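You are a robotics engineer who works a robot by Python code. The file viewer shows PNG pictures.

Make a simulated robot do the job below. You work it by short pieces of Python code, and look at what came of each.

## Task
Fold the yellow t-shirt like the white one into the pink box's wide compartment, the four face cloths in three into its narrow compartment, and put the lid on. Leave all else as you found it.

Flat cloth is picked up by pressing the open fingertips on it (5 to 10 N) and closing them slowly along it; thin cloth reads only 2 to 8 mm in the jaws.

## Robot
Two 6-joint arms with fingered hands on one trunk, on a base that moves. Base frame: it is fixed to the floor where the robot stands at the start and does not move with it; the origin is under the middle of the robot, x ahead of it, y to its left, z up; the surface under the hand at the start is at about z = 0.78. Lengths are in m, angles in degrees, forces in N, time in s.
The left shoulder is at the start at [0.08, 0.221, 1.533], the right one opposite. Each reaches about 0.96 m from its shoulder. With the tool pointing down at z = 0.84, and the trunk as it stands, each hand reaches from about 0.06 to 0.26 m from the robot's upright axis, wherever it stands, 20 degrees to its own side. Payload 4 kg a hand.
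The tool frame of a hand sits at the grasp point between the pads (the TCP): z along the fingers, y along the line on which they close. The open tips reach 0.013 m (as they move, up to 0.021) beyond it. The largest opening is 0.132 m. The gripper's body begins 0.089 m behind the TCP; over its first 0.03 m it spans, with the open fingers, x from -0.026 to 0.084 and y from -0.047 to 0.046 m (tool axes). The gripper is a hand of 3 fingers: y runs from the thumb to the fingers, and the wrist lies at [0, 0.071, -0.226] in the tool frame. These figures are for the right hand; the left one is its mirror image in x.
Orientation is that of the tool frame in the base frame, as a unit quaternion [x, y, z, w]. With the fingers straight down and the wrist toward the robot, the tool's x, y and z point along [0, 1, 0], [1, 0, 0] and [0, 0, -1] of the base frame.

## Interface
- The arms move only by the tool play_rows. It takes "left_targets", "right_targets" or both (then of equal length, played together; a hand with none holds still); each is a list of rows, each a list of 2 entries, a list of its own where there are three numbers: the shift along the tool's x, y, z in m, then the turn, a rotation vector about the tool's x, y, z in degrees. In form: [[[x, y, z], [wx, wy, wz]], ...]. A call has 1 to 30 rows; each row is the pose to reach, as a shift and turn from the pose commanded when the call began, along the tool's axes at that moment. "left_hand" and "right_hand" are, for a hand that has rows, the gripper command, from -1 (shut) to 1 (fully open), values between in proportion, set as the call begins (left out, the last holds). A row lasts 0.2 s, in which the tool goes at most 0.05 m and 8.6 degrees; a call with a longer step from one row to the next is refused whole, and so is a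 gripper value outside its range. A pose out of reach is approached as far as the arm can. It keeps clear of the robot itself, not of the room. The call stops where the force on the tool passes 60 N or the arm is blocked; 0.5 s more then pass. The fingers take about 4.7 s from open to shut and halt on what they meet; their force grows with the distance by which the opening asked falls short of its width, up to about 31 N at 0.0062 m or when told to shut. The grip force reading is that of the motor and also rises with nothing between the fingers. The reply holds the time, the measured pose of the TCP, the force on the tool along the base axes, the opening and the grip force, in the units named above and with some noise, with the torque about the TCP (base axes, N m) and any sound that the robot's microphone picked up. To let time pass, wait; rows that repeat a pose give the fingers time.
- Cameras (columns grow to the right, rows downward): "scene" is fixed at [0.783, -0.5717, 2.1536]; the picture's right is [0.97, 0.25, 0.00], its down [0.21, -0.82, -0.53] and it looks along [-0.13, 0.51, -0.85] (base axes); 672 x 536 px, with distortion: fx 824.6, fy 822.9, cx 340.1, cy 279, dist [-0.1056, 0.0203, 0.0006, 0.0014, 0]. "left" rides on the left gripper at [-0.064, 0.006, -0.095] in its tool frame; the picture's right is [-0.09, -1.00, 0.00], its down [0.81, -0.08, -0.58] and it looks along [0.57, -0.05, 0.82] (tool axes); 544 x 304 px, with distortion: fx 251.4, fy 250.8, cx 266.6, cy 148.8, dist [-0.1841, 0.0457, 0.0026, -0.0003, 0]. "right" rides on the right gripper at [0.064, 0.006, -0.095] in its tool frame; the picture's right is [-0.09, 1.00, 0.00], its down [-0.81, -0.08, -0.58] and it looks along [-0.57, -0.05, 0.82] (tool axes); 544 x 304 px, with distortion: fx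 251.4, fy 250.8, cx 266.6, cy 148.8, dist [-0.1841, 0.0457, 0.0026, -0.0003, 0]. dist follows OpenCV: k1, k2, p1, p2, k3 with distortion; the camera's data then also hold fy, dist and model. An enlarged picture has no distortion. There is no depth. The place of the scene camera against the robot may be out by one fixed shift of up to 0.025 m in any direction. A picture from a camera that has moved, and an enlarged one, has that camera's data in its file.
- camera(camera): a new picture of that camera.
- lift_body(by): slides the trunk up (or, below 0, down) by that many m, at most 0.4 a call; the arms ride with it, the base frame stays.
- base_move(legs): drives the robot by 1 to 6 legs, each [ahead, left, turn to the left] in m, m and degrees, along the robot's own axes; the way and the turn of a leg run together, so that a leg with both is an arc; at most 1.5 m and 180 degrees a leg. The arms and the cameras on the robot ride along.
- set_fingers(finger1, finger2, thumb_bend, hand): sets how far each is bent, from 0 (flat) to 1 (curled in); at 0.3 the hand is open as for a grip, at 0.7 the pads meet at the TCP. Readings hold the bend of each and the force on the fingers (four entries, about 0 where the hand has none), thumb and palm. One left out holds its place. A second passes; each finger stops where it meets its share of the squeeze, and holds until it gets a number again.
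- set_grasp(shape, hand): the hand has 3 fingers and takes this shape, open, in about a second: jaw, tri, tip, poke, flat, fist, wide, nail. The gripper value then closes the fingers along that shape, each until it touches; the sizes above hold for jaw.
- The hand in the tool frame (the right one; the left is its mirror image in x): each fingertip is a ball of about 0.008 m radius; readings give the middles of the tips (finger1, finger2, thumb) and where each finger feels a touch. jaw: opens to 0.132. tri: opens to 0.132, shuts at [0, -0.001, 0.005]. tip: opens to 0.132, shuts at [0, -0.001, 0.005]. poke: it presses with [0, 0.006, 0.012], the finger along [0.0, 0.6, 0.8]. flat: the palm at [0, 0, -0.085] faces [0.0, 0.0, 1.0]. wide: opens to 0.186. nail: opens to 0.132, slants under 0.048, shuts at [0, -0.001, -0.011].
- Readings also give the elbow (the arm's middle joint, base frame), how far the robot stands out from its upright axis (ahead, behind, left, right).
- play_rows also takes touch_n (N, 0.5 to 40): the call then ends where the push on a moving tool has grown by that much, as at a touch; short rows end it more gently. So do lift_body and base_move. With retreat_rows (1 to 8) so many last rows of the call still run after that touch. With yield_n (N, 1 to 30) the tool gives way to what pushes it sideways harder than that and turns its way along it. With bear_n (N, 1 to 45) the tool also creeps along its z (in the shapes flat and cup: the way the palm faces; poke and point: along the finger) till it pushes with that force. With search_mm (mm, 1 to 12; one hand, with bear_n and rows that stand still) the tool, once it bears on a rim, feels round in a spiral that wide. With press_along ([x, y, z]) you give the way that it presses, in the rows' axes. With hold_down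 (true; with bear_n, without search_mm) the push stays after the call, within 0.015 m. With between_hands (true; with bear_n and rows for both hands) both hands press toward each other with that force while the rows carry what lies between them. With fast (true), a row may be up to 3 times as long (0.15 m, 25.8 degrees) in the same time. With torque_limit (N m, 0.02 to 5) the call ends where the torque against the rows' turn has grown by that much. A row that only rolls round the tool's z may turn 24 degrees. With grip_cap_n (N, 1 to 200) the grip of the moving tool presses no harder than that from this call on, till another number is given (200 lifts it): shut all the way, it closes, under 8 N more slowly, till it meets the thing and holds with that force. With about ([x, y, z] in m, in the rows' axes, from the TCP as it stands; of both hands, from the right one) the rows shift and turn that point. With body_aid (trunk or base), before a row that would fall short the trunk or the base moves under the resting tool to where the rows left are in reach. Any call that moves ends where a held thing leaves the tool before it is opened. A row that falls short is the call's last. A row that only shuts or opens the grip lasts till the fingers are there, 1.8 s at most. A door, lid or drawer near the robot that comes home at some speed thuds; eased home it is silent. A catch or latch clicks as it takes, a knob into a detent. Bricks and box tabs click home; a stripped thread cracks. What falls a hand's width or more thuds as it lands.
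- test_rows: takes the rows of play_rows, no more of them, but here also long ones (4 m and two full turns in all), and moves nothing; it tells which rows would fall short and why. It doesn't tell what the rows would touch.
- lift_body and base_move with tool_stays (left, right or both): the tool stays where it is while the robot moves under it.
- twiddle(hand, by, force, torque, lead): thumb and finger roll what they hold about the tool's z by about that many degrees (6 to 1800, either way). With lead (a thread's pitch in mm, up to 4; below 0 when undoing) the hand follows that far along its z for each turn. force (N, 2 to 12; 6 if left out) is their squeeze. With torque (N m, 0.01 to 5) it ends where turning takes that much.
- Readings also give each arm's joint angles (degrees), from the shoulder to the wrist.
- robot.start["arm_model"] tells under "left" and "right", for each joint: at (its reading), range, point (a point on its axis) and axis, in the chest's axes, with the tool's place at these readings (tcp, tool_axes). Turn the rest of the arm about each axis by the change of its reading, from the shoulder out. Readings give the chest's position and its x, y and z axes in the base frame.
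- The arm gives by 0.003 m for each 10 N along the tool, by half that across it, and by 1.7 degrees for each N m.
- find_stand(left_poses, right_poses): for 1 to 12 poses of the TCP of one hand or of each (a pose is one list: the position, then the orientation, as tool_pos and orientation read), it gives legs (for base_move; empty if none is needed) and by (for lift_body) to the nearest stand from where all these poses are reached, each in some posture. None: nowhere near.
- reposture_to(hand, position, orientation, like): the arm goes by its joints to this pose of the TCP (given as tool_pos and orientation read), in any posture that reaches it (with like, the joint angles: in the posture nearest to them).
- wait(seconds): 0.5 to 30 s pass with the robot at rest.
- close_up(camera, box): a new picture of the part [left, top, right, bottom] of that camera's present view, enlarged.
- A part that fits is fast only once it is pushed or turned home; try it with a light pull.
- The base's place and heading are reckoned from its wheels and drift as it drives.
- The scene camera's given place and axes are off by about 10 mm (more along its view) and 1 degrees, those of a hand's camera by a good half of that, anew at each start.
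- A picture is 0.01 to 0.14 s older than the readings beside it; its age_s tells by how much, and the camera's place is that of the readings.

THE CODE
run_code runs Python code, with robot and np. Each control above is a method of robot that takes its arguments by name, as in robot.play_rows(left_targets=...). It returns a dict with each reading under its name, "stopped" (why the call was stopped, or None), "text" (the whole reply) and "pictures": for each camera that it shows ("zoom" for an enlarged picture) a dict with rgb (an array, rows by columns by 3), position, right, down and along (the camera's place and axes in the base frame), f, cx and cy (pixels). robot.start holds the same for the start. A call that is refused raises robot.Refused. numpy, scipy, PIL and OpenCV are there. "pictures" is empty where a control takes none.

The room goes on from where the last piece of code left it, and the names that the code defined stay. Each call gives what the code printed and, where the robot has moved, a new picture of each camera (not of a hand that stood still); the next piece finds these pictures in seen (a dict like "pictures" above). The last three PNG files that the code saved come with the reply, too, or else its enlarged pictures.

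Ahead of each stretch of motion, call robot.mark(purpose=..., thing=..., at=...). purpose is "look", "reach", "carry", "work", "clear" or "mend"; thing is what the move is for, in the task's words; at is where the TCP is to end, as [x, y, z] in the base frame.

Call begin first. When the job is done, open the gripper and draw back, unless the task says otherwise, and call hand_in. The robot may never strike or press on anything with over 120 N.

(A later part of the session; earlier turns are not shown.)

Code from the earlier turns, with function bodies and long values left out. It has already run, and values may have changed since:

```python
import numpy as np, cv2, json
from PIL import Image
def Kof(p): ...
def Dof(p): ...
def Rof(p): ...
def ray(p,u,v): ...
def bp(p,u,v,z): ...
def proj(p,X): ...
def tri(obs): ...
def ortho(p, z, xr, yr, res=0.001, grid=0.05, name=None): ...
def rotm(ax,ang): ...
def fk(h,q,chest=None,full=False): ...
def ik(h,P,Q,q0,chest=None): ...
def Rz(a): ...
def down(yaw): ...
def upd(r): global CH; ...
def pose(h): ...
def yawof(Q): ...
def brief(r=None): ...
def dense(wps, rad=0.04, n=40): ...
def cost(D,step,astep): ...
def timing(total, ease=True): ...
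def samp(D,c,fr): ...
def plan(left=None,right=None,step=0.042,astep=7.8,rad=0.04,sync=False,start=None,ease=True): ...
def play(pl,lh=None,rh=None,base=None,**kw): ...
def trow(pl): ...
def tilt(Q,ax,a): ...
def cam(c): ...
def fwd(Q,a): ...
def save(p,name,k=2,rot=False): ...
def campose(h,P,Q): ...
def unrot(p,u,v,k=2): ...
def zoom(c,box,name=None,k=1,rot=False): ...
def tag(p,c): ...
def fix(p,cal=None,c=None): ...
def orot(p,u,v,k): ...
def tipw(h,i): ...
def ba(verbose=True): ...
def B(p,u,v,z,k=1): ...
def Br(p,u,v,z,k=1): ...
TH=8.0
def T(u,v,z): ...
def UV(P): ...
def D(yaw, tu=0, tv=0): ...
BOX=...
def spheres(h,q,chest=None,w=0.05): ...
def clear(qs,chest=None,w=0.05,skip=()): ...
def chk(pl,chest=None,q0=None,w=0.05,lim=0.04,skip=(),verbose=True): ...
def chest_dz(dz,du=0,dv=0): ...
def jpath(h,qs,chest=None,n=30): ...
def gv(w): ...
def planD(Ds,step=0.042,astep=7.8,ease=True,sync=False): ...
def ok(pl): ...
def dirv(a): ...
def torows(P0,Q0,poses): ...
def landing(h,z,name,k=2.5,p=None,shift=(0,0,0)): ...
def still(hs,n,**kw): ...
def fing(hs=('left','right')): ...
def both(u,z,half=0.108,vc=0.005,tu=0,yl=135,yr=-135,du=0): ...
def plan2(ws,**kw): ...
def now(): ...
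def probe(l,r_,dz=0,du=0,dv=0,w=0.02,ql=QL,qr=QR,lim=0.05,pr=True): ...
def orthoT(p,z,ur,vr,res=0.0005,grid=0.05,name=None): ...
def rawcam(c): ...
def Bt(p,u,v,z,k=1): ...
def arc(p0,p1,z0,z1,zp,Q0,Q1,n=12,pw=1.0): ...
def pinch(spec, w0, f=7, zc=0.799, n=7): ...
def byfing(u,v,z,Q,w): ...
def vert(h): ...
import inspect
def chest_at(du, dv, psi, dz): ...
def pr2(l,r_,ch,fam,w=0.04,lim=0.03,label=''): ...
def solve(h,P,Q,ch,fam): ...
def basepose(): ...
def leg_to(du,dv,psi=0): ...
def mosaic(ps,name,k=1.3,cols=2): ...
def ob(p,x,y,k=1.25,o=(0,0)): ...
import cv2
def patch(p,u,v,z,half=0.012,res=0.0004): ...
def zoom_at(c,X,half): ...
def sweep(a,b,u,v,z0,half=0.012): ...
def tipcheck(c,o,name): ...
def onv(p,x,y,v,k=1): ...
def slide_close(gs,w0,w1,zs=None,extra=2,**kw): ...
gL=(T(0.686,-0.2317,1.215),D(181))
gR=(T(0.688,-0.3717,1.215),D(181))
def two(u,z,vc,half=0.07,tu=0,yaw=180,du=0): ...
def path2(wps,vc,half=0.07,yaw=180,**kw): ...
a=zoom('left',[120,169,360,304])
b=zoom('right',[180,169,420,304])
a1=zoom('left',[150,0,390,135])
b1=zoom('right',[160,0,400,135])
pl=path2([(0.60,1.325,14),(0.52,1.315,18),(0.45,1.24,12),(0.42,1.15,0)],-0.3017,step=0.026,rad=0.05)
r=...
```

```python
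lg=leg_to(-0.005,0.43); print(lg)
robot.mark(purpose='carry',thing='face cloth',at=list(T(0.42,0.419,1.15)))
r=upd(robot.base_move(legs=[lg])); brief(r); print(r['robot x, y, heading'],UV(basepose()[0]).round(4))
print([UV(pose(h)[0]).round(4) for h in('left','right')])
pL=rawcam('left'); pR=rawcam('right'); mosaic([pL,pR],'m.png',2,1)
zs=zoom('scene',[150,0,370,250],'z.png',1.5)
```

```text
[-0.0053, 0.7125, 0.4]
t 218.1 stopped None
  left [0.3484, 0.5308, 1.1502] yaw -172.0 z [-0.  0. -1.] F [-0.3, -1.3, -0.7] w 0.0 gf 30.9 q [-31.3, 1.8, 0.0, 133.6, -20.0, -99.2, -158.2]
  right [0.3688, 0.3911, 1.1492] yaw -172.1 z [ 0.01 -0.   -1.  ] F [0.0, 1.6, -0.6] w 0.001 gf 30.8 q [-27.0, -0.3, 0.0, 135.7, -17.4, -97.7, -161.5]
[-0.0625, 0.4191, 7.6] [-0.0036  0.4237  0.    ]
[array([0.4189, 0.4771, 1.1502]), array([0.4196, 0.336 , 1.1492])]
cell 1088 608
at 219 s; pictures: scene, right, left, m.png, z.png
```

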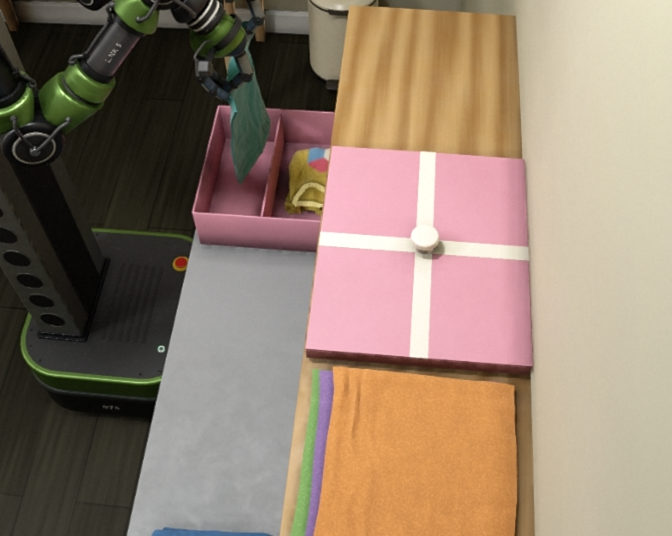

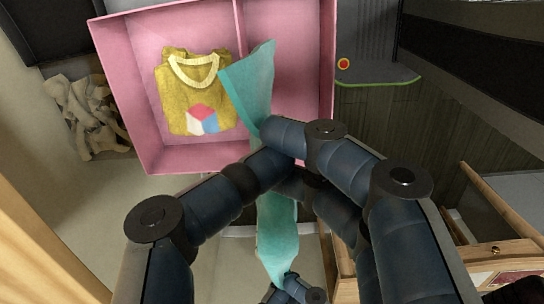

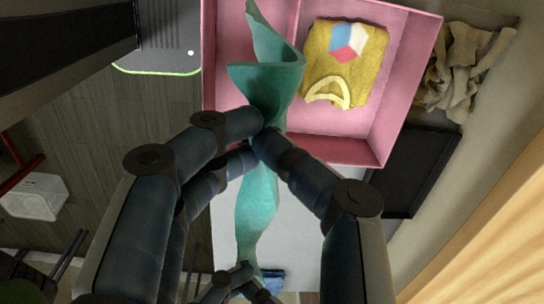

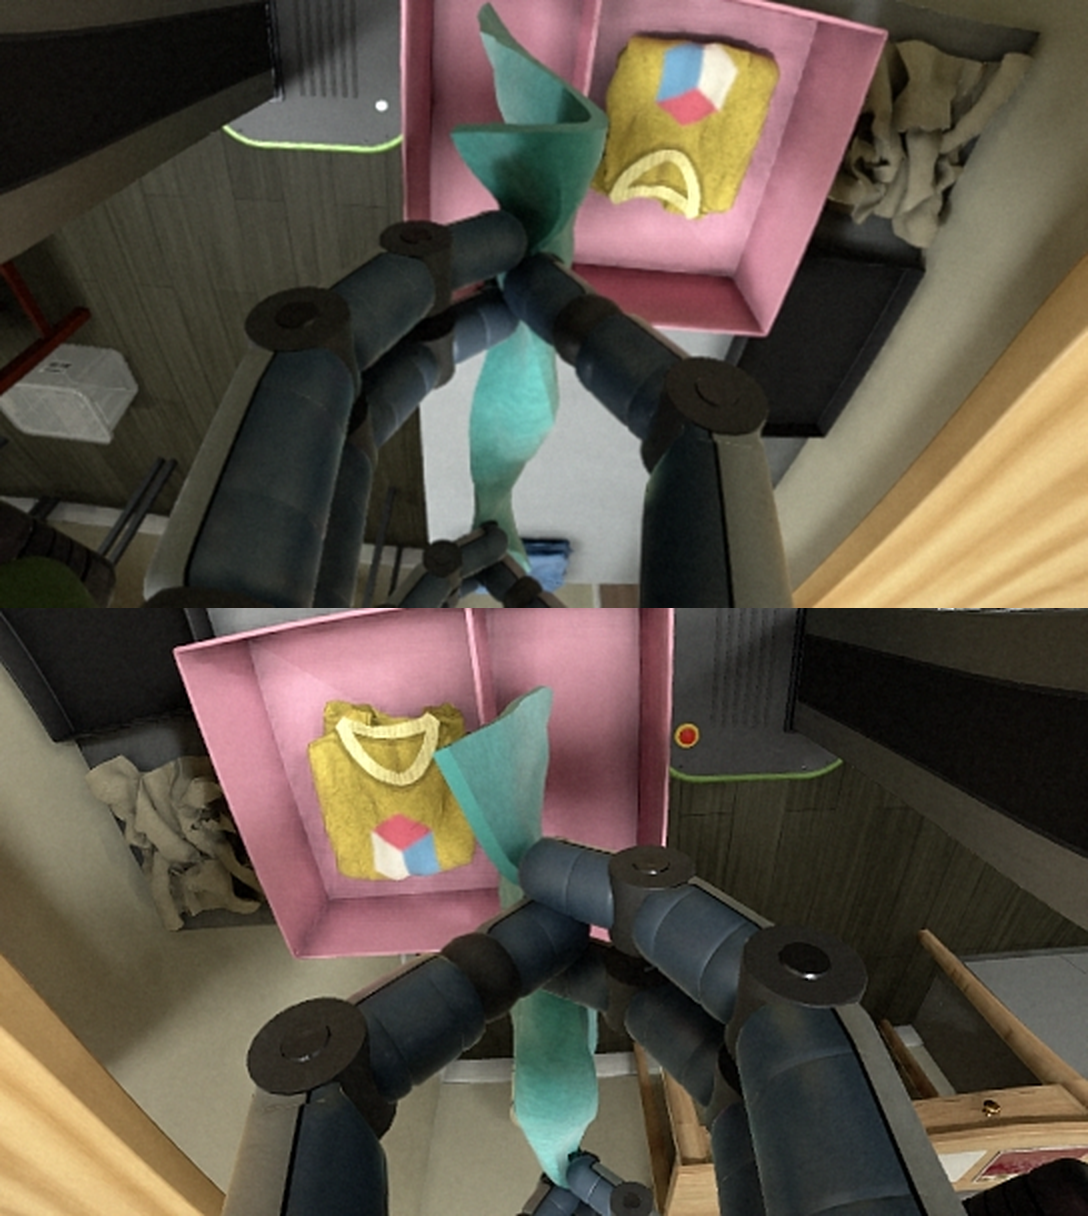

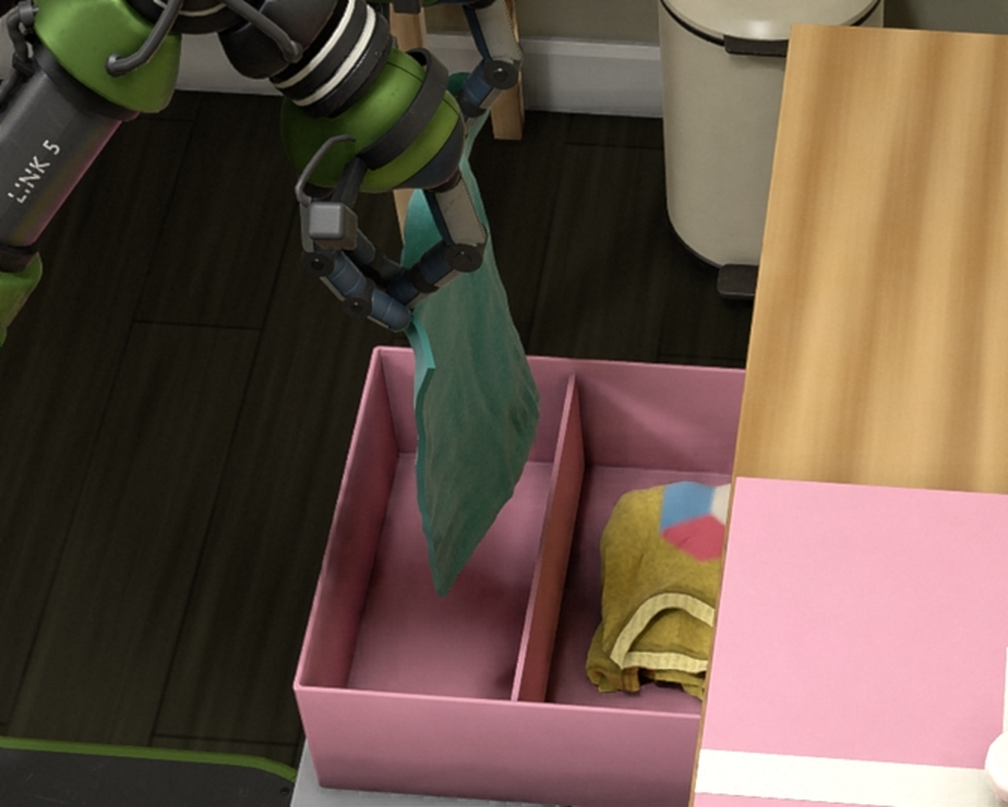

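```python
for nm,(a,b) in {'farleft':((887,32),(297,958-608)),'farright':((768,336),(174,651-608))}.items():
    X,e=tri([ob(pL,*a,k=2),ob(pR,*b,k=2)]); print(nm,UV(X).round(4),np.round(e,4),Bt(pL,*a,0.88,2).round(4),Bt(pR,*b,0.88,2).round(4))
orthoT(pL,0.88,(0.30,0.72),(0.24,0.60),res=0.0004,grid=0.02,name='o1.png'); orthoT(pR,0.88,(0.30,0.72),(0.24,0.60),res=0.0004,grid=0.02,name='o2.png')
for nm,(a,b) in {'botright':((548,80),(443,597)),'topright':((440,144),(432,372))}.items():
    X,e=tri([ob(pR,*a,k=2),ob(zs,*b,k=1.5)]); print(nm,UV(X).round(4),np.round(e,4))
```

```text
farleft [0.6735 0.5522 0.8922] [0.0012 0.0012] [0.6837 0.5523 0.88  ] [0.6811 0.5616 0.88  ]
farright [0.6747 0.2711 0.8933] [0.0017 0.0017] [0.6864 0.26   0.88  ] [0.6824 0.2711 0.88  ]
botright [0.4168 0.3317 0.9099] [0.001 0.001]
topright [0.4406 0.3022 1.1384] [0.0027 0.0027]
at 219 s; pictures: o1.png, o2.png
```

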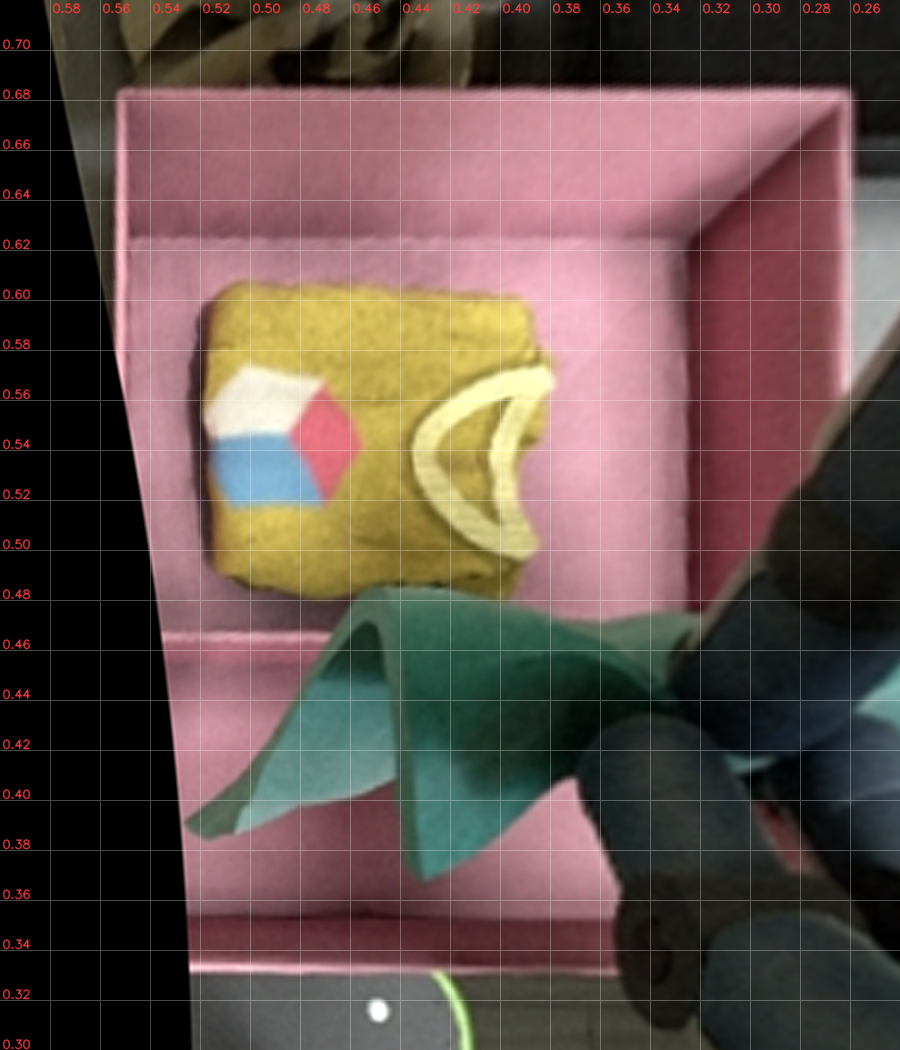

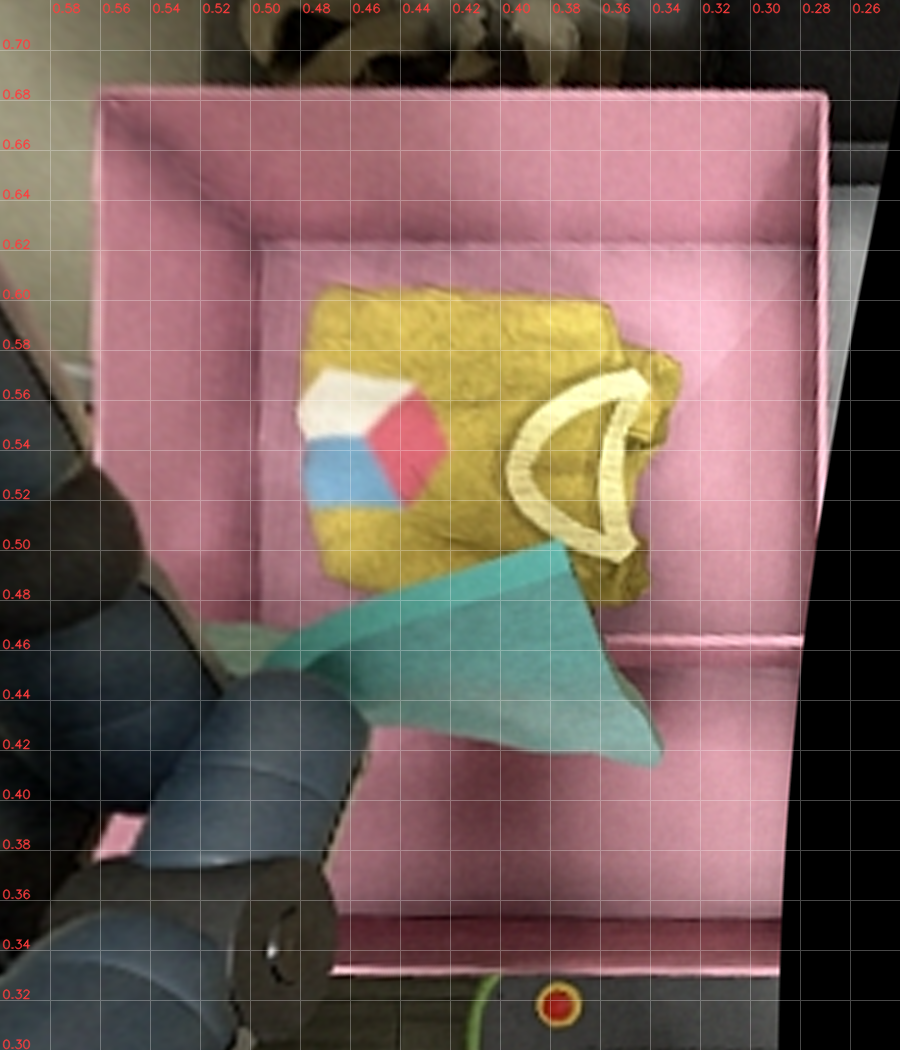

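```python
def setbox(u0=0.3325,vc=0.4115,zr=0.888):
    a,b=vc-0.143,vc+0.143; u1=u0+0.346
    BOX.update({'bR':([u0,a,0.78],[u1,a+0.004,zr]),'bL':([u0,b-0.004,0.78],[u1,b,zr]),'bN':([u0,a,0.78],[u0+0.004,b,zr]),'bF':([u1-0.004,a,0.78],[u1,b,zr]),'bD':([u0+0.131,a,0.78],[u0+0.135,b,zr-0.005])})
setbox()
import time
def sim2d(paths,lgs,Lh=0.215,mu0=0.4,N=28,speed=0.07,t=0.005,zf=0.783,walls=(0.336,0.464)):
    # paths: list of [(u,z,tilt)...]; clamp at node 0, sheet leaves along the tool z
    Bn=len(paths); Lh=np.broadcast_to(np.array(Lh,float),(Bn,)); ds=(Lh/(N-1))[:,None]; g=9.81; dt=3e-4
    mu0=np.broadcast_to(np.array(mu0,float),(Bn,))[:,None]
    K=len(paths[0]); Pa=np.array(paths,float); seg=np.linalg.norm(np.diff(Pa[:,:,:2],axis=1),axis=2).max(0); tt=np.r_[0,np.cumsum(np.maximum(seg,0.01))]/speed
    X=np.zeros((Bn,N,2)); X[:,:,0]=Pa[:,0,0:1]; X[:,:,1]=Pa[:,0,1:2]-np.arange(N)[None]*ds; V=np.zeros_like(X)
    kb=(g*np.array(lgs)**3)[:,None]/ds**3; ks=2.0e6; kc=6e5
    I=np.arange(N); mask=(np.abs(I[:,None]-(I[None,:-1]+0.5))>2.4)[None]
    snaps=[]; k=1; n=int((tt[-1]+0.3)/dt); Fc=np.zeros_like(X); bi=np.arange(Bn)[:,None]
    for it in range(n):
        tm=min(it*dt,tt[-1]-1e-9); j=np.searchsorted(tt,tm,'right')-1; a=(tm-tt[j])/(tt[j+1]-tt[j]); H=Pa[:,j]*(1-a)+Pa[:,j+1]*a
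        X[:,0]=H[:,:2]; th=np.radians(H[:,2]); Xg=X[:,0]-ds*np.stack([np.sin(th),-np.cos(th)],1)
        E=np.diff(X,axis=1); l=np.linalg.norm(E,axis=2); Tn=E/l[...,None]; F=np.zeros_like(X); F[...,1]=-g
        f=(ks*(l-ds))[...,None]*Tn; F[:,:-1]+=f; F[:,1:]-=f
        Xe=np.concatenate([Xg[:,None],X],1); C=(Xe[:,:-2]-2*Xe[:,1:-1]+Xe[:,2:])*(kb/ds)[...,None]
        F[:,:-1]+=2*C; F[:,1:]-=C; F[:,:-2]-=C[:,1:]
        if it%10==0:
            Dv=X[:,:,None]-X[:,None,:-1]; s=np.clip((Dv*Tn[:,None]).sum(3),0,l[:,None]); dd=np.linalg.norm(Dv-s[...,None]*Tn[:,None],axis=3); dd=np.where(mask,dd,9); J=dd.argmin(2)
        A=X[bi,J]; Tj=Tn[bi,J]; s=np.clip(((X-A)*Tj).sum(2),0,l[bi,J]); R=X-A-s[...,None]*Tj; d=np.linalg.norm(R,axis=2)+1e-9; nn=R/d[...,None]; fn=kc*0.3*np.maximum(t-d,0)
        w=(s/l[bi,J])[...,None]; vr=V-(V[bi,J]*(1-w)+V[bi,J+1]*w); vt=(vr*Tj).sum(2); ft=-np.clip(vt/(4*dt),-0.7*fn,0.7*fn)
        fc=fn[...,None]*nn+ft[...,None]*Tj; F+=fc; np.add.at(F,(bi,J),-fc*(1-w)); np.add.at(F,(bi,J+1),-fc*w)
        fn=kc*np.maximum(zf+t/2-X[...,1],0); F[...,1]+=fn-(fn>0)*300*V[...,1]
        ins=X[...,1]<0.885; F[...,0]+=ins*kc*(np.maximum(walls[0]+t/2-X[...,0],0)-np.maximum(X[...,0]-walls[1]+t/2,0))
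        V+=dt*(F-8*V); V[...,0]-=np.clip(V[...,0],-mu0*fn*dt,mu0*fn*dt)
        V[:,1:-1]+=0.01*(V[:,:-2]-2*V[:,1:-1]+V[:,2:]); V[:,0]=0; X+=dt*V
        if k<K-1 and it*dt>=tt[k]: snaps.append(X.copy()); k+=1
    snaps.append(X.copy()); return np.array(snaps),ds[:,0]
def draw2d(sn,name,labels=None,cols=4,sc=1800,zr=(0.775,0.99)):
    Bn=sn.shape[1]; w=int(0.17*sc); h=int((zr[1]-zr[0])*sc); rows=(Bn+cols-1)//cols; im=np.full((h*rows,w*cols,3),255,np.uint8)
    for b in range(Bn):
        o=np.array([(b%cols)*w,(b//cols)*h]); f=lambda P:(np.stack([(np.array(P)[...,0]-0.315)*sc,(zr[1]-np.array(P)[...,1])*sc],-1)+o).astype(np.int32)
        cv2.polylines(im,[f([[0.336,0.888],[0.336,0.783],[0.464,0.783],[0.464,0.883]])],False,(255,120,160),2)
        for i in range(len(sn)):
            c=(0,0,0) if i==len(sn)-1 else [(200,0,0),(0,160,0),(0,0,220),(200,140,0),(160,0,160),(0,160,160)][i%6]
            cv2.polylines(im,[f(sn[i,b])],False,c,3 if i==len(sn)-1 else 1,cv2.LINE_AA)
        if labels: cv2.putText(im,labels[b],(int(o[0])+5,int(o[1])+15),0,0.45,(0,0,0),1)
    Image.fromarray(im).save(name)
def folds(X,ds):
    u=X[:,0]; N=len(u); i1=N//2+np.argmin(u[N//2:]); i2=np.argmax(u[:i1]); return dict(bottom=round((N-1-i1)*ds,3),mid=round((i1-i2)*ds,3),top=round(i2*ds,3),edge=round(u[-1],3),near=round(u[i1],3),far=round(u[i2],3),h=round(X[3:,1].max()-0.783,3))
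t0=time.time()
P1=[(0.425,1.005,0),(0.39,0.975,0),(0.365,0.935,0),(0.385,0.915,0),(0.44,0.89,0),(0.455,0.872,0),(0.425,0.85,0),(0.385,0.825,-20)]
lgs=[0.012,0.016,0.02,0.025]
sn,ds=sim2d([P1]*4,lgs); print(time.time()-t0)
for b in range(4): print(lgs[b],folds(sn[-1,b],ds[b]))
draw2d(sn,'s.png',[str(x) for x in lgs])
```

```text
2.3774843215942383
0.012 {'bottom': np.float64(0.064), 'mid': np.float64(0.08), 'top': np.float64(0.072), 'edge': np.float64(0.425), 'near': np.float64(0.362), 'far': np.float64(0.44), 'h': np.float64(0.021)}
0.016 {'bottom': np.float64(0.096), 'mid': np.float64(0.056), 'top': np.float64(0.064), 'edge': np.float64(0.425), 'near': np.float64(0.378), 'far': np.float64(0.43), 'h': np.float64(0.02)}
0.02 {'bottom': np.float64(0.064), 'mid': np.float64(0.088), 'top': np.float64(0.064), 'edge': np.float64(0.424), 'near': np.float64(0.362), 'far': np.float64(0.435), 'h': np.float64(0.024)}
0.025 {'bottom': np.float64(0.088), 'mid': np.float64(0.08), 'top': np.float64(0.048), 'edge': np.float64(0.425), 'near': np.float64(0.345), 'far': np.float64(0.417), 'h': np.float64(0.028)}
at 219 s; pictures: s.png
```

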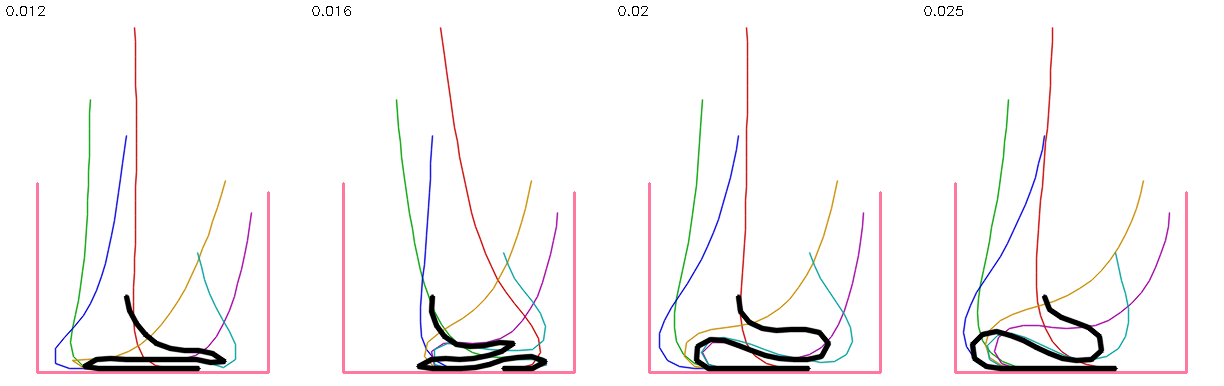

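```python
VC=0.4115
robot.mark(purpose='carry',thing='face cloth',at=list(T(0.42,VC,1.05)))
pl=plan(left=[(T(0.415,VC+0.07,1.062),D(180))],right=[(T(0.415,VC-0.07,1.09),D(180))],step=0.02,sync=True)
q=chk(pl,w=0.01)
if ok(pl):
    r=play(pl); brief(r)
    pL=rawcam('left'); pR=rawcam('right'); mosaic([pL,pR],'m.png',2,1)
    zs=zoom('scene',[170,40,330,250],'z.png',1.5)
```

```text
left rows 6 err 0.0000@2 dq 4 end [ -31.   -7.  125.  -19.  -83. -153.] min [ -31.   -7.  125.  -20.  -97. -158.] max [ -31.    1.  132.  -19.  -83. -153.]
right rows 6 err 0.0000@2 dq 2 end [ -28.   -6.  130.  -17.  -87. -158.] min [ -28.   -6.  130.  -17.  -96. -161.] max [ -27.   -1.  135.  -17.  -87. -158.]
  close: {'arms': (0.029, 'wrist-wrist', 0)}
t 221.2 stopped None
  left [0.3437, 0.5362, 1.0621] yaw -172.0 z [-0. -0. -1.] F [-0.4, -1.8, 0.4] w 0.0 gf 31.0 q [-31.0, -6.7, 0.0, 125.5, -19.6, -83.6, -152.8]
  right [0.3634, 0.3982, 1.0898] yaw -172.1 z [ 0.  0. -1.] F [0.4, 2.3, -0.4] w 0.0009 gf 31.2 q [-27.9, -6.2, 0.0, 130.1, -17.4, -87.1, -157.1]
cell 1088 608
at 222 s; pictures: scene, right, left, m.png, z.png
```

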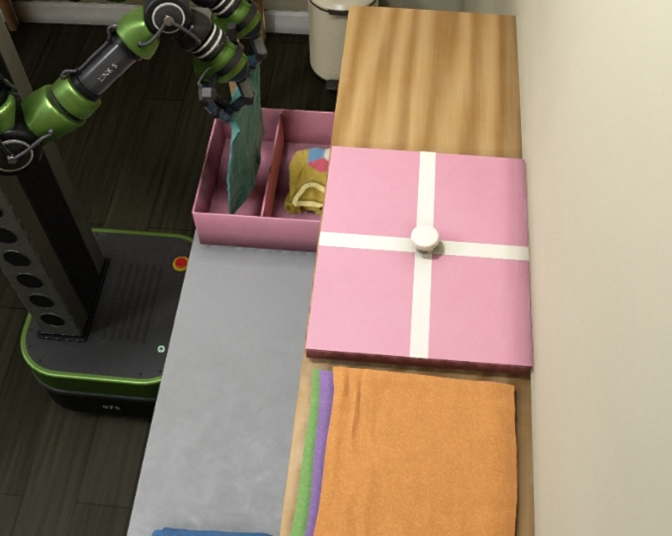

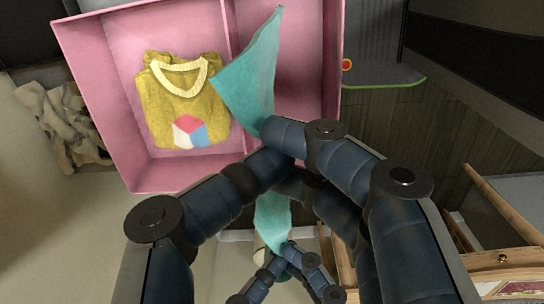

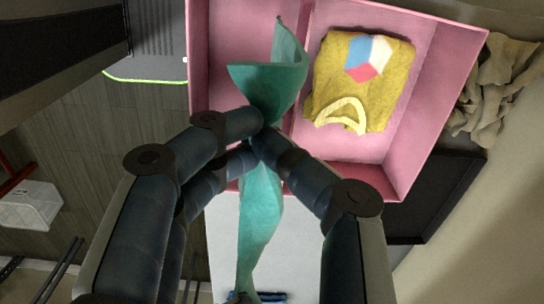

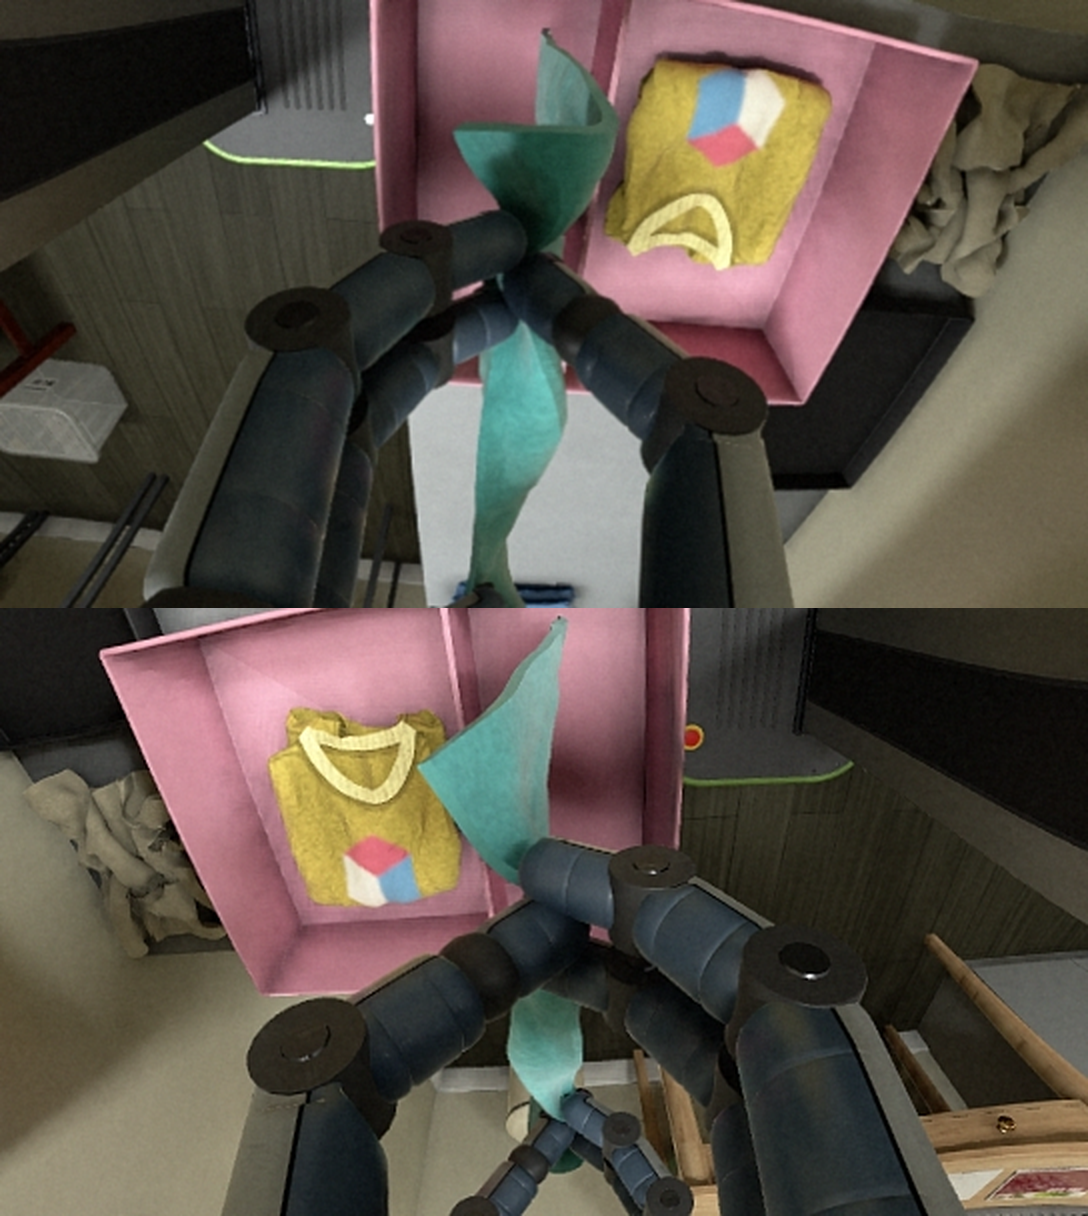

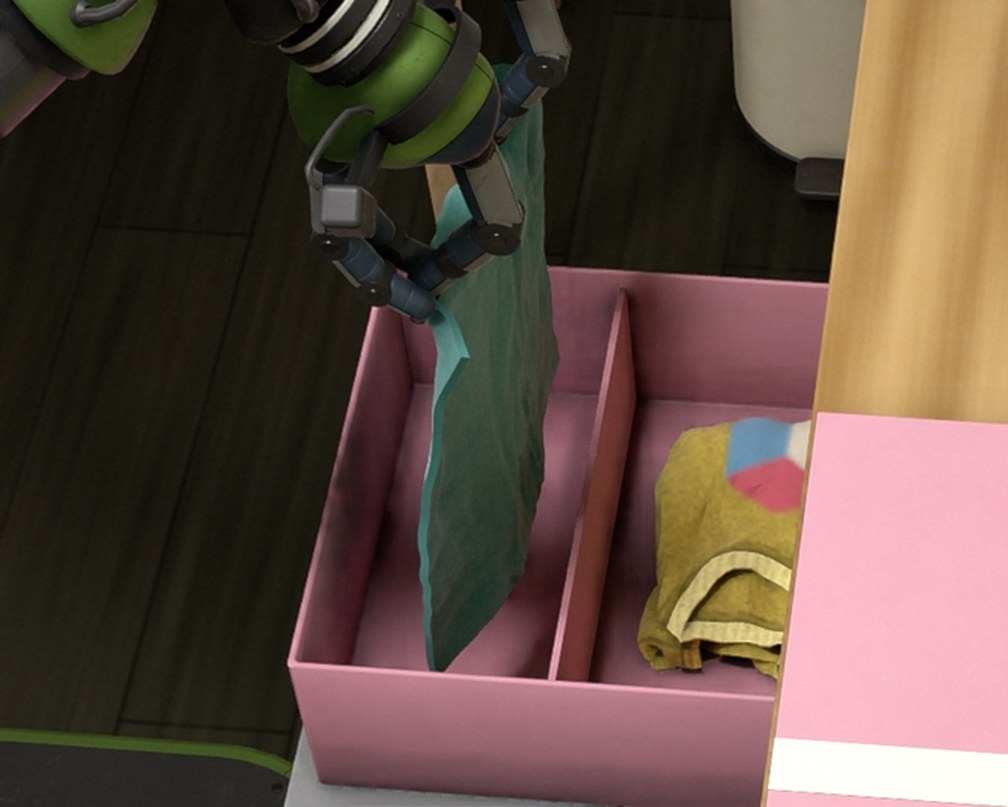

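```python
SOFF=np.array([0.002,-0.004,0])   # scene frame -> odometry frame, in table axes
def obs(p,x,y,k=1):
    q=fix(p); q['position']=q['position']+Rz(TH)@SOFF; return (q,(x+.5)/k-.5,(y+.5)/k-.5)
for nm,(p_,a,b) in {'botright':(pR,(561,12),(439,668)),'botleft':(pL,(546,30),(557,365)),'topright':(pR,(420,159),(465,358))}.items():
    X,e=tri([ob(p_,*a,k=2),obs(zs,*b,k=1.5)]); print(nm,UV(X).round(4),np.round(e,4))
for zz in (0.83,0.85,0.87): 
    X=B(pL,546,30,zz,2); print(zz,UV(X).round(4),(proj(obs(zs,0,0)[0],np.array([X]))[0]*1.5).round(0))
```

```text
botright [0.4009 0.2993 0.8491] [0.0017 0.0017]
botleft [0.4296 0.5222 0.8422] [0.0033 0.0033]
topright [0.4399 0.3106 1.0786] [0.0017 0.0017]
0.83 [0.4269 0.5201 0.83  ] [548. 383.]
0.85 [0.4261 0.5221 0.85  ] [544. 356.]
0.87 [0.4254 0.5241 0.87  ] [540. 329.]
at 222 s; pictures: none, as the robot has not moved
```

```python
src=inspect.getsource(sim2d)
src=src.replace("n=int((tt[-1]+0.3)/dt)","n=int((tt[-1]+0.2+rel)/dt); n0=int((tt[-1]+0.2)/dt)").replace("walls=(0.336,0.464))","walls=(0.336,0.464),rel=0.8)")
src=src.replace("X[:,0]=H[:,:2]; th=np.radians(H[:,2]); Xg=X[:,0]-ds*np.stack([np.sin(th),-np.cos(th)],1)",
"th=np.radians(H[:,2])\n        if it==n0: snaps.append(X.copy())\n        if it<n0: X[:,0]=H[:,:2]; Xg=X[:,0]-ds*np.stack([np.sin(th),-np.cos(th)],1)\n        else: Xg=2*X[:,0]-X[:,1]")
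src=src.replace("V[:,0]=0; X+=dt*V","V[:,0]*=(it>=n0); X+=dt*V")
exec(src); SIM_SRC=src
def folds(X,ds):
    u=X[:,0]; N=len(u); i1=N//2+np.argmin(u[N//2:]); i2=np.argmax(u[:i1])
    return 'bot %.3f mid %.3f top %.3f | edge %.3f near %.3f far %.3f topedge %.3f h %.3f'%((N-1-i1)*ds,(i1-i2)*ds,i2*ds,u[-1],u[i1],u[i2],u[0],X[:,1].max()-0.783)
PA=[(0.445,1.035,0),(0.44,1.021,0),(0.405,1.008,0),(0.37,0.975,0),(0.36,0.945,0),(0.39,0.928,0),(0.44,0.905,0),(0.46,0.885,0),(0.43,0.858,0),(0.375,0.825,-25)]
lgs=[0.012,0.016,0.02,0.025]*2; mus=[0.35]*4+[0.7]*4
sn,ds=sim2d([PA]*8,lgs,Lh=0.238,mu0=mus,N=40,speed=0.06)
for b in range(8): print(lgs[b],mus[b],folds(sn[-1,b],ds[b]))
draw2d(sn,'s.png',['%s %s'%x for x in zip(lgs,mus)],zr=(0.775,1.03))
```

```text
0.012 0.35 bot 0.079 mid 0.073 top 0.085 | edge 0.445 near 0.366 far 0.437 topedge 0.354 h 0.013
0.016 0.35 bot 0.079 mid 0.073 top 0.085 | edge 0.452 near 0.373 far 0.440 topedge 0.360 h 0.021
0.02 0.35 bot 0.092 mid 0.067 top 0.079 | edge 0.456 near 0.368 far 0.428 topedge 0.359 h 0.027
0.025 0.35 bot 0.116 mid 0.122 top 0.000 | edge 0.452 near 0.342 far 0.454 topedge 0.454 h 0.024
0.012 0.7 bot 0.079 mid 0.073 top 0.085 | edge 0.445 near 0.365 far 0.437 topedge 0.354 h 0.013
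0.016 0.7 bot 0.079 mid 0.073 top 0.085 | edge 0.449 near 0.370 far 0.437 topedge 0.356 h 0.021
0.02 0.7 bot 0.085 mid 0.073 top 0.079 | edge 0.451 near 0.367 far 0.430 topedge 0.360 h 0.027
0.025 0.7 bot 0.116 mid 0.122 top 0.000 | edge 0.450 near 0.343 far 0.458 topedge 0.458 h 0.024
at 222 s; pictures: s.png
```

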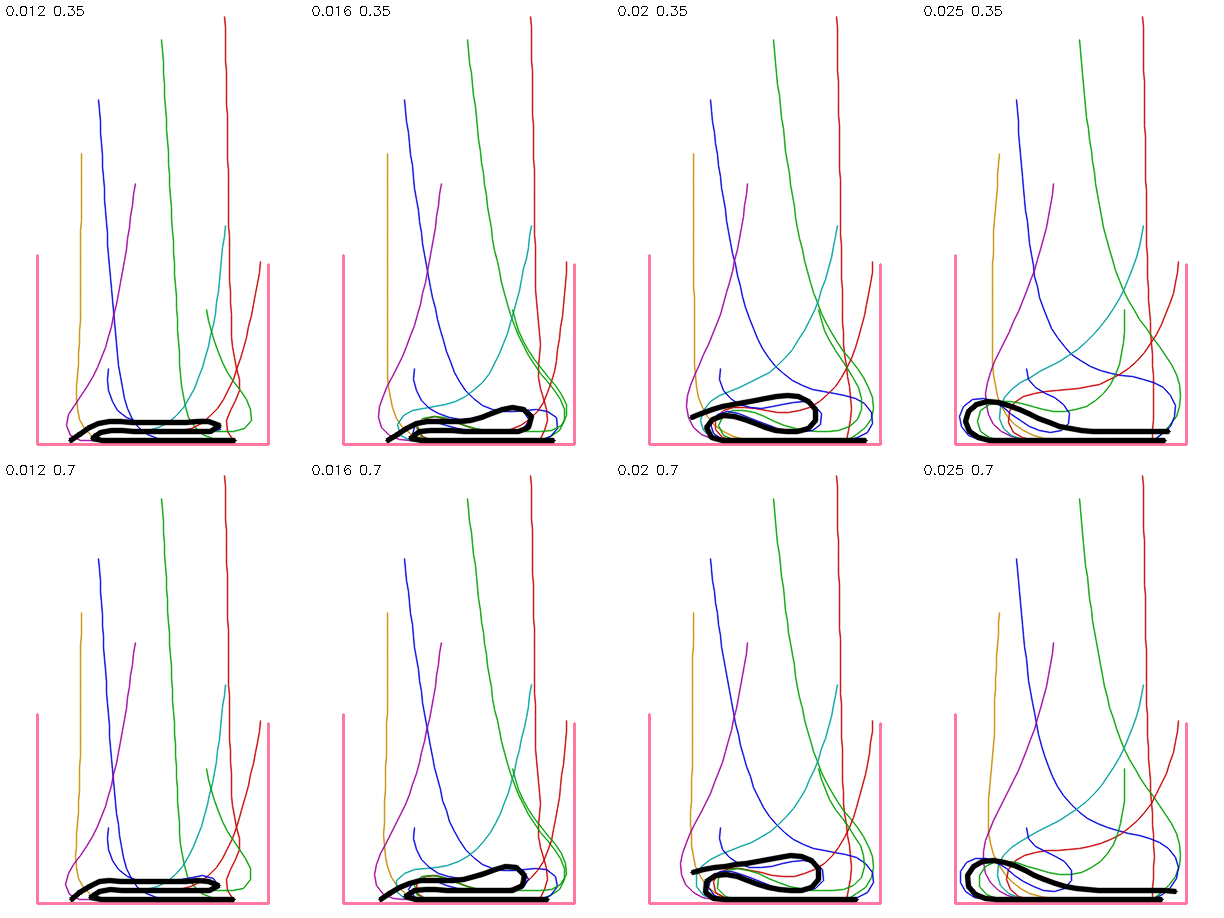

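```python
def lay(wl,wr,vc,half=0.069,step=0.012,rad=0.012,go=True,w=0.005,**kw):
    Ls=[(T(a[0],vc+half,a[1]),D(180,a[2] if len(a)>2 else 0)) for a in wl]; Rs=[(T(a[0],vc-half,a[1]),D(180,a[2] if len(a)>2 else 0)) for a in wr]
    pl=plan(left=Ls,right=Rs,sync=True,step=step,rad=rad,**kw); chk(pl,w=w,lim=0.02)
    if go and ok(pl):
        r=play(pl); print('t',r['time_s'],r['stopped'],[(UV(pose(h)[0]).round(3).tolist(),r[h+'_contact_force'],r[h+'_gripper_width']) for h in('left','right')])
    return pl
def look(box=[180,80,310,250]):
    global pL,pR,zs
    pL=rawcam('left'); pR=rawcam('right'); a=zoom('left',[130,0,420,162]); b=zoom('right',[130,0,420,162]); mosaic([a,b],'m.png',1.8,1)
    zs=zoom('scene',box,'z.png',1.5)
robot.mark(purpose='work',thing='face cloth',at=list(T(0.375,VC,0.83)))
pl=lay([(0.432,1.011),(0.430,0.997),(0.40,0.984),(0.37,0.95),(0.36,0.921)],[(0.444,1.037),(0.442,1.022),(0.405,1.009),(0.37,0.976),(0.36,0.946)],VC)
look()
```

```text
left rows 18 err 0.0000@17 dq 2 end [ -37.  -17.  111.  -26.  -62. -137.] min [ -37.  -17.  111.  -26.  -83. -153.] max [ -30.   -7.  124.  -19.  -62. -137.]
right rows 18 err 0.0000@17 dq 2 end [ -33.  -19.  116.  -23.  -64. -143.] min [ -33.  -19.  116.  -23.  -86. -157.] max [ -25.   -6.  129.  -16.  -64. -143.]
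  close: {}
t 226.3 None [([0.361, 0.48, 0.921], [-0.2, -1.5, 0.3], 0.0), ([0.36, 0.341, 0.947], [0.4, 1.2, -0.6], 0.0009)]
cell 979 552
at 226 s; pictures: scene, right, left, m.png, z.png
```

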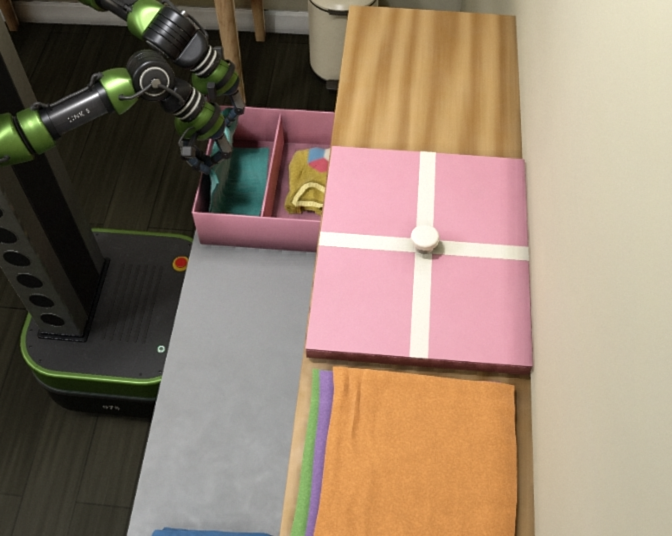

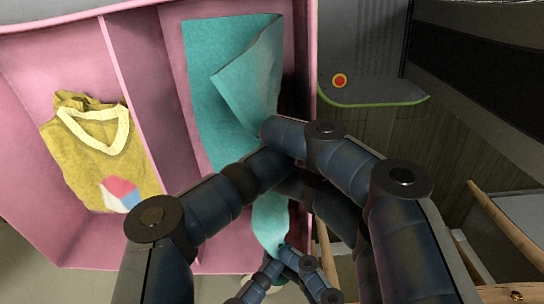

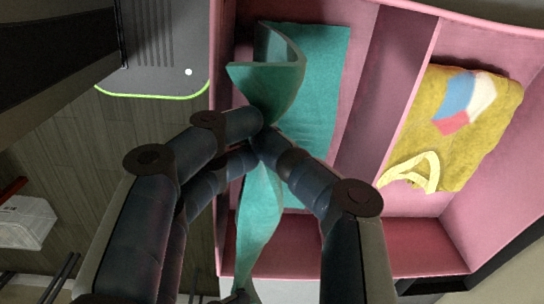

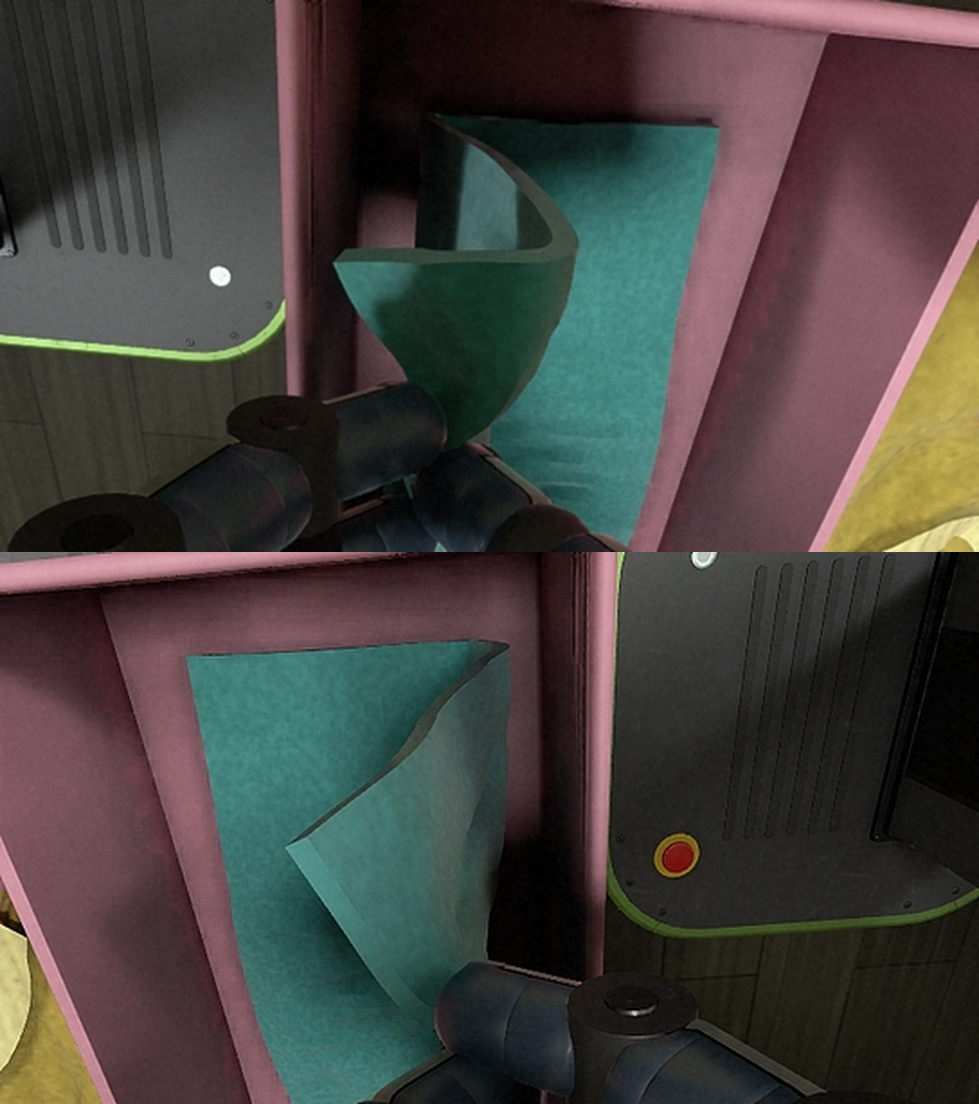

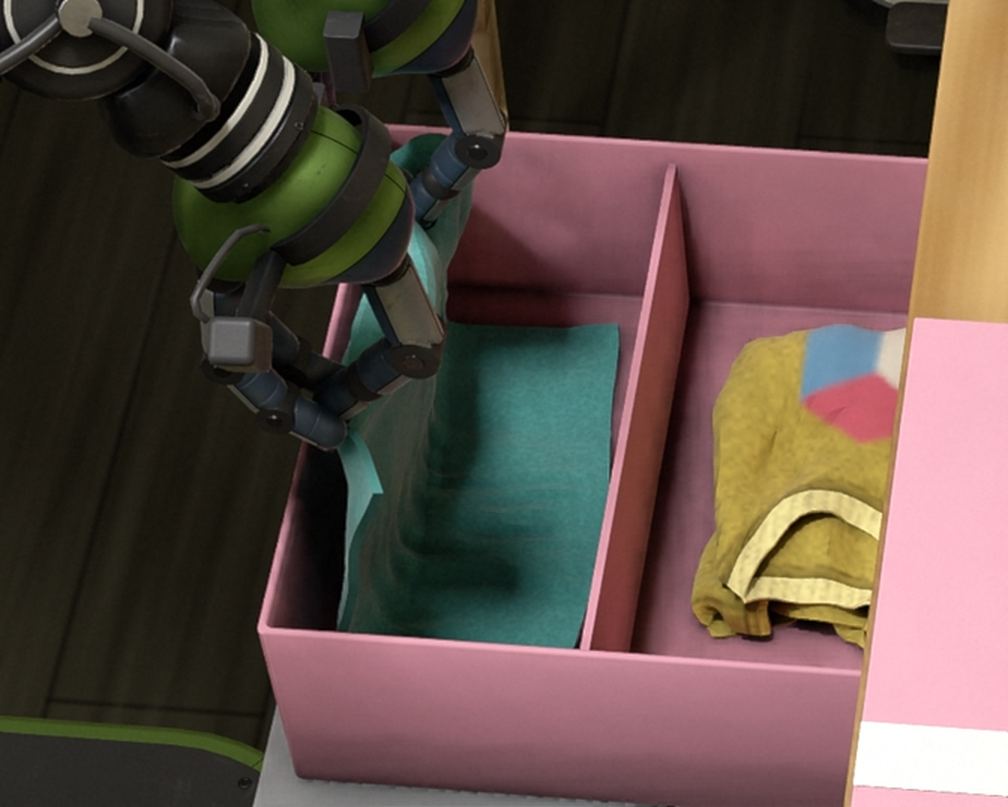

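```python
def ortho2(z,name='o.png',vc=None,ur=(0.32,0.48)):
    vc=vc or VC; ims=[]
    for p_,vr in((pL,(vc-0.03,vc+0.15)),(pR,(vc-0.15,vc+0.03))):
        orthoT(p_,z,ur,vr,res=0.0003,grid=0.02,name='/tmp/_o.png'); ims.append(Image.open('/tmp/_o.png').copy())
    M=Image.new('RGB',(ims[0].width*2+6,ims[0].height)); M.paste(ims[0],(0,0)); M.paste(ims[1],(ims[0].width+6,0)); M.save(name)
ortho2(0.788)
```

```text
at 226 s; pictures: _o.png, o.png
```

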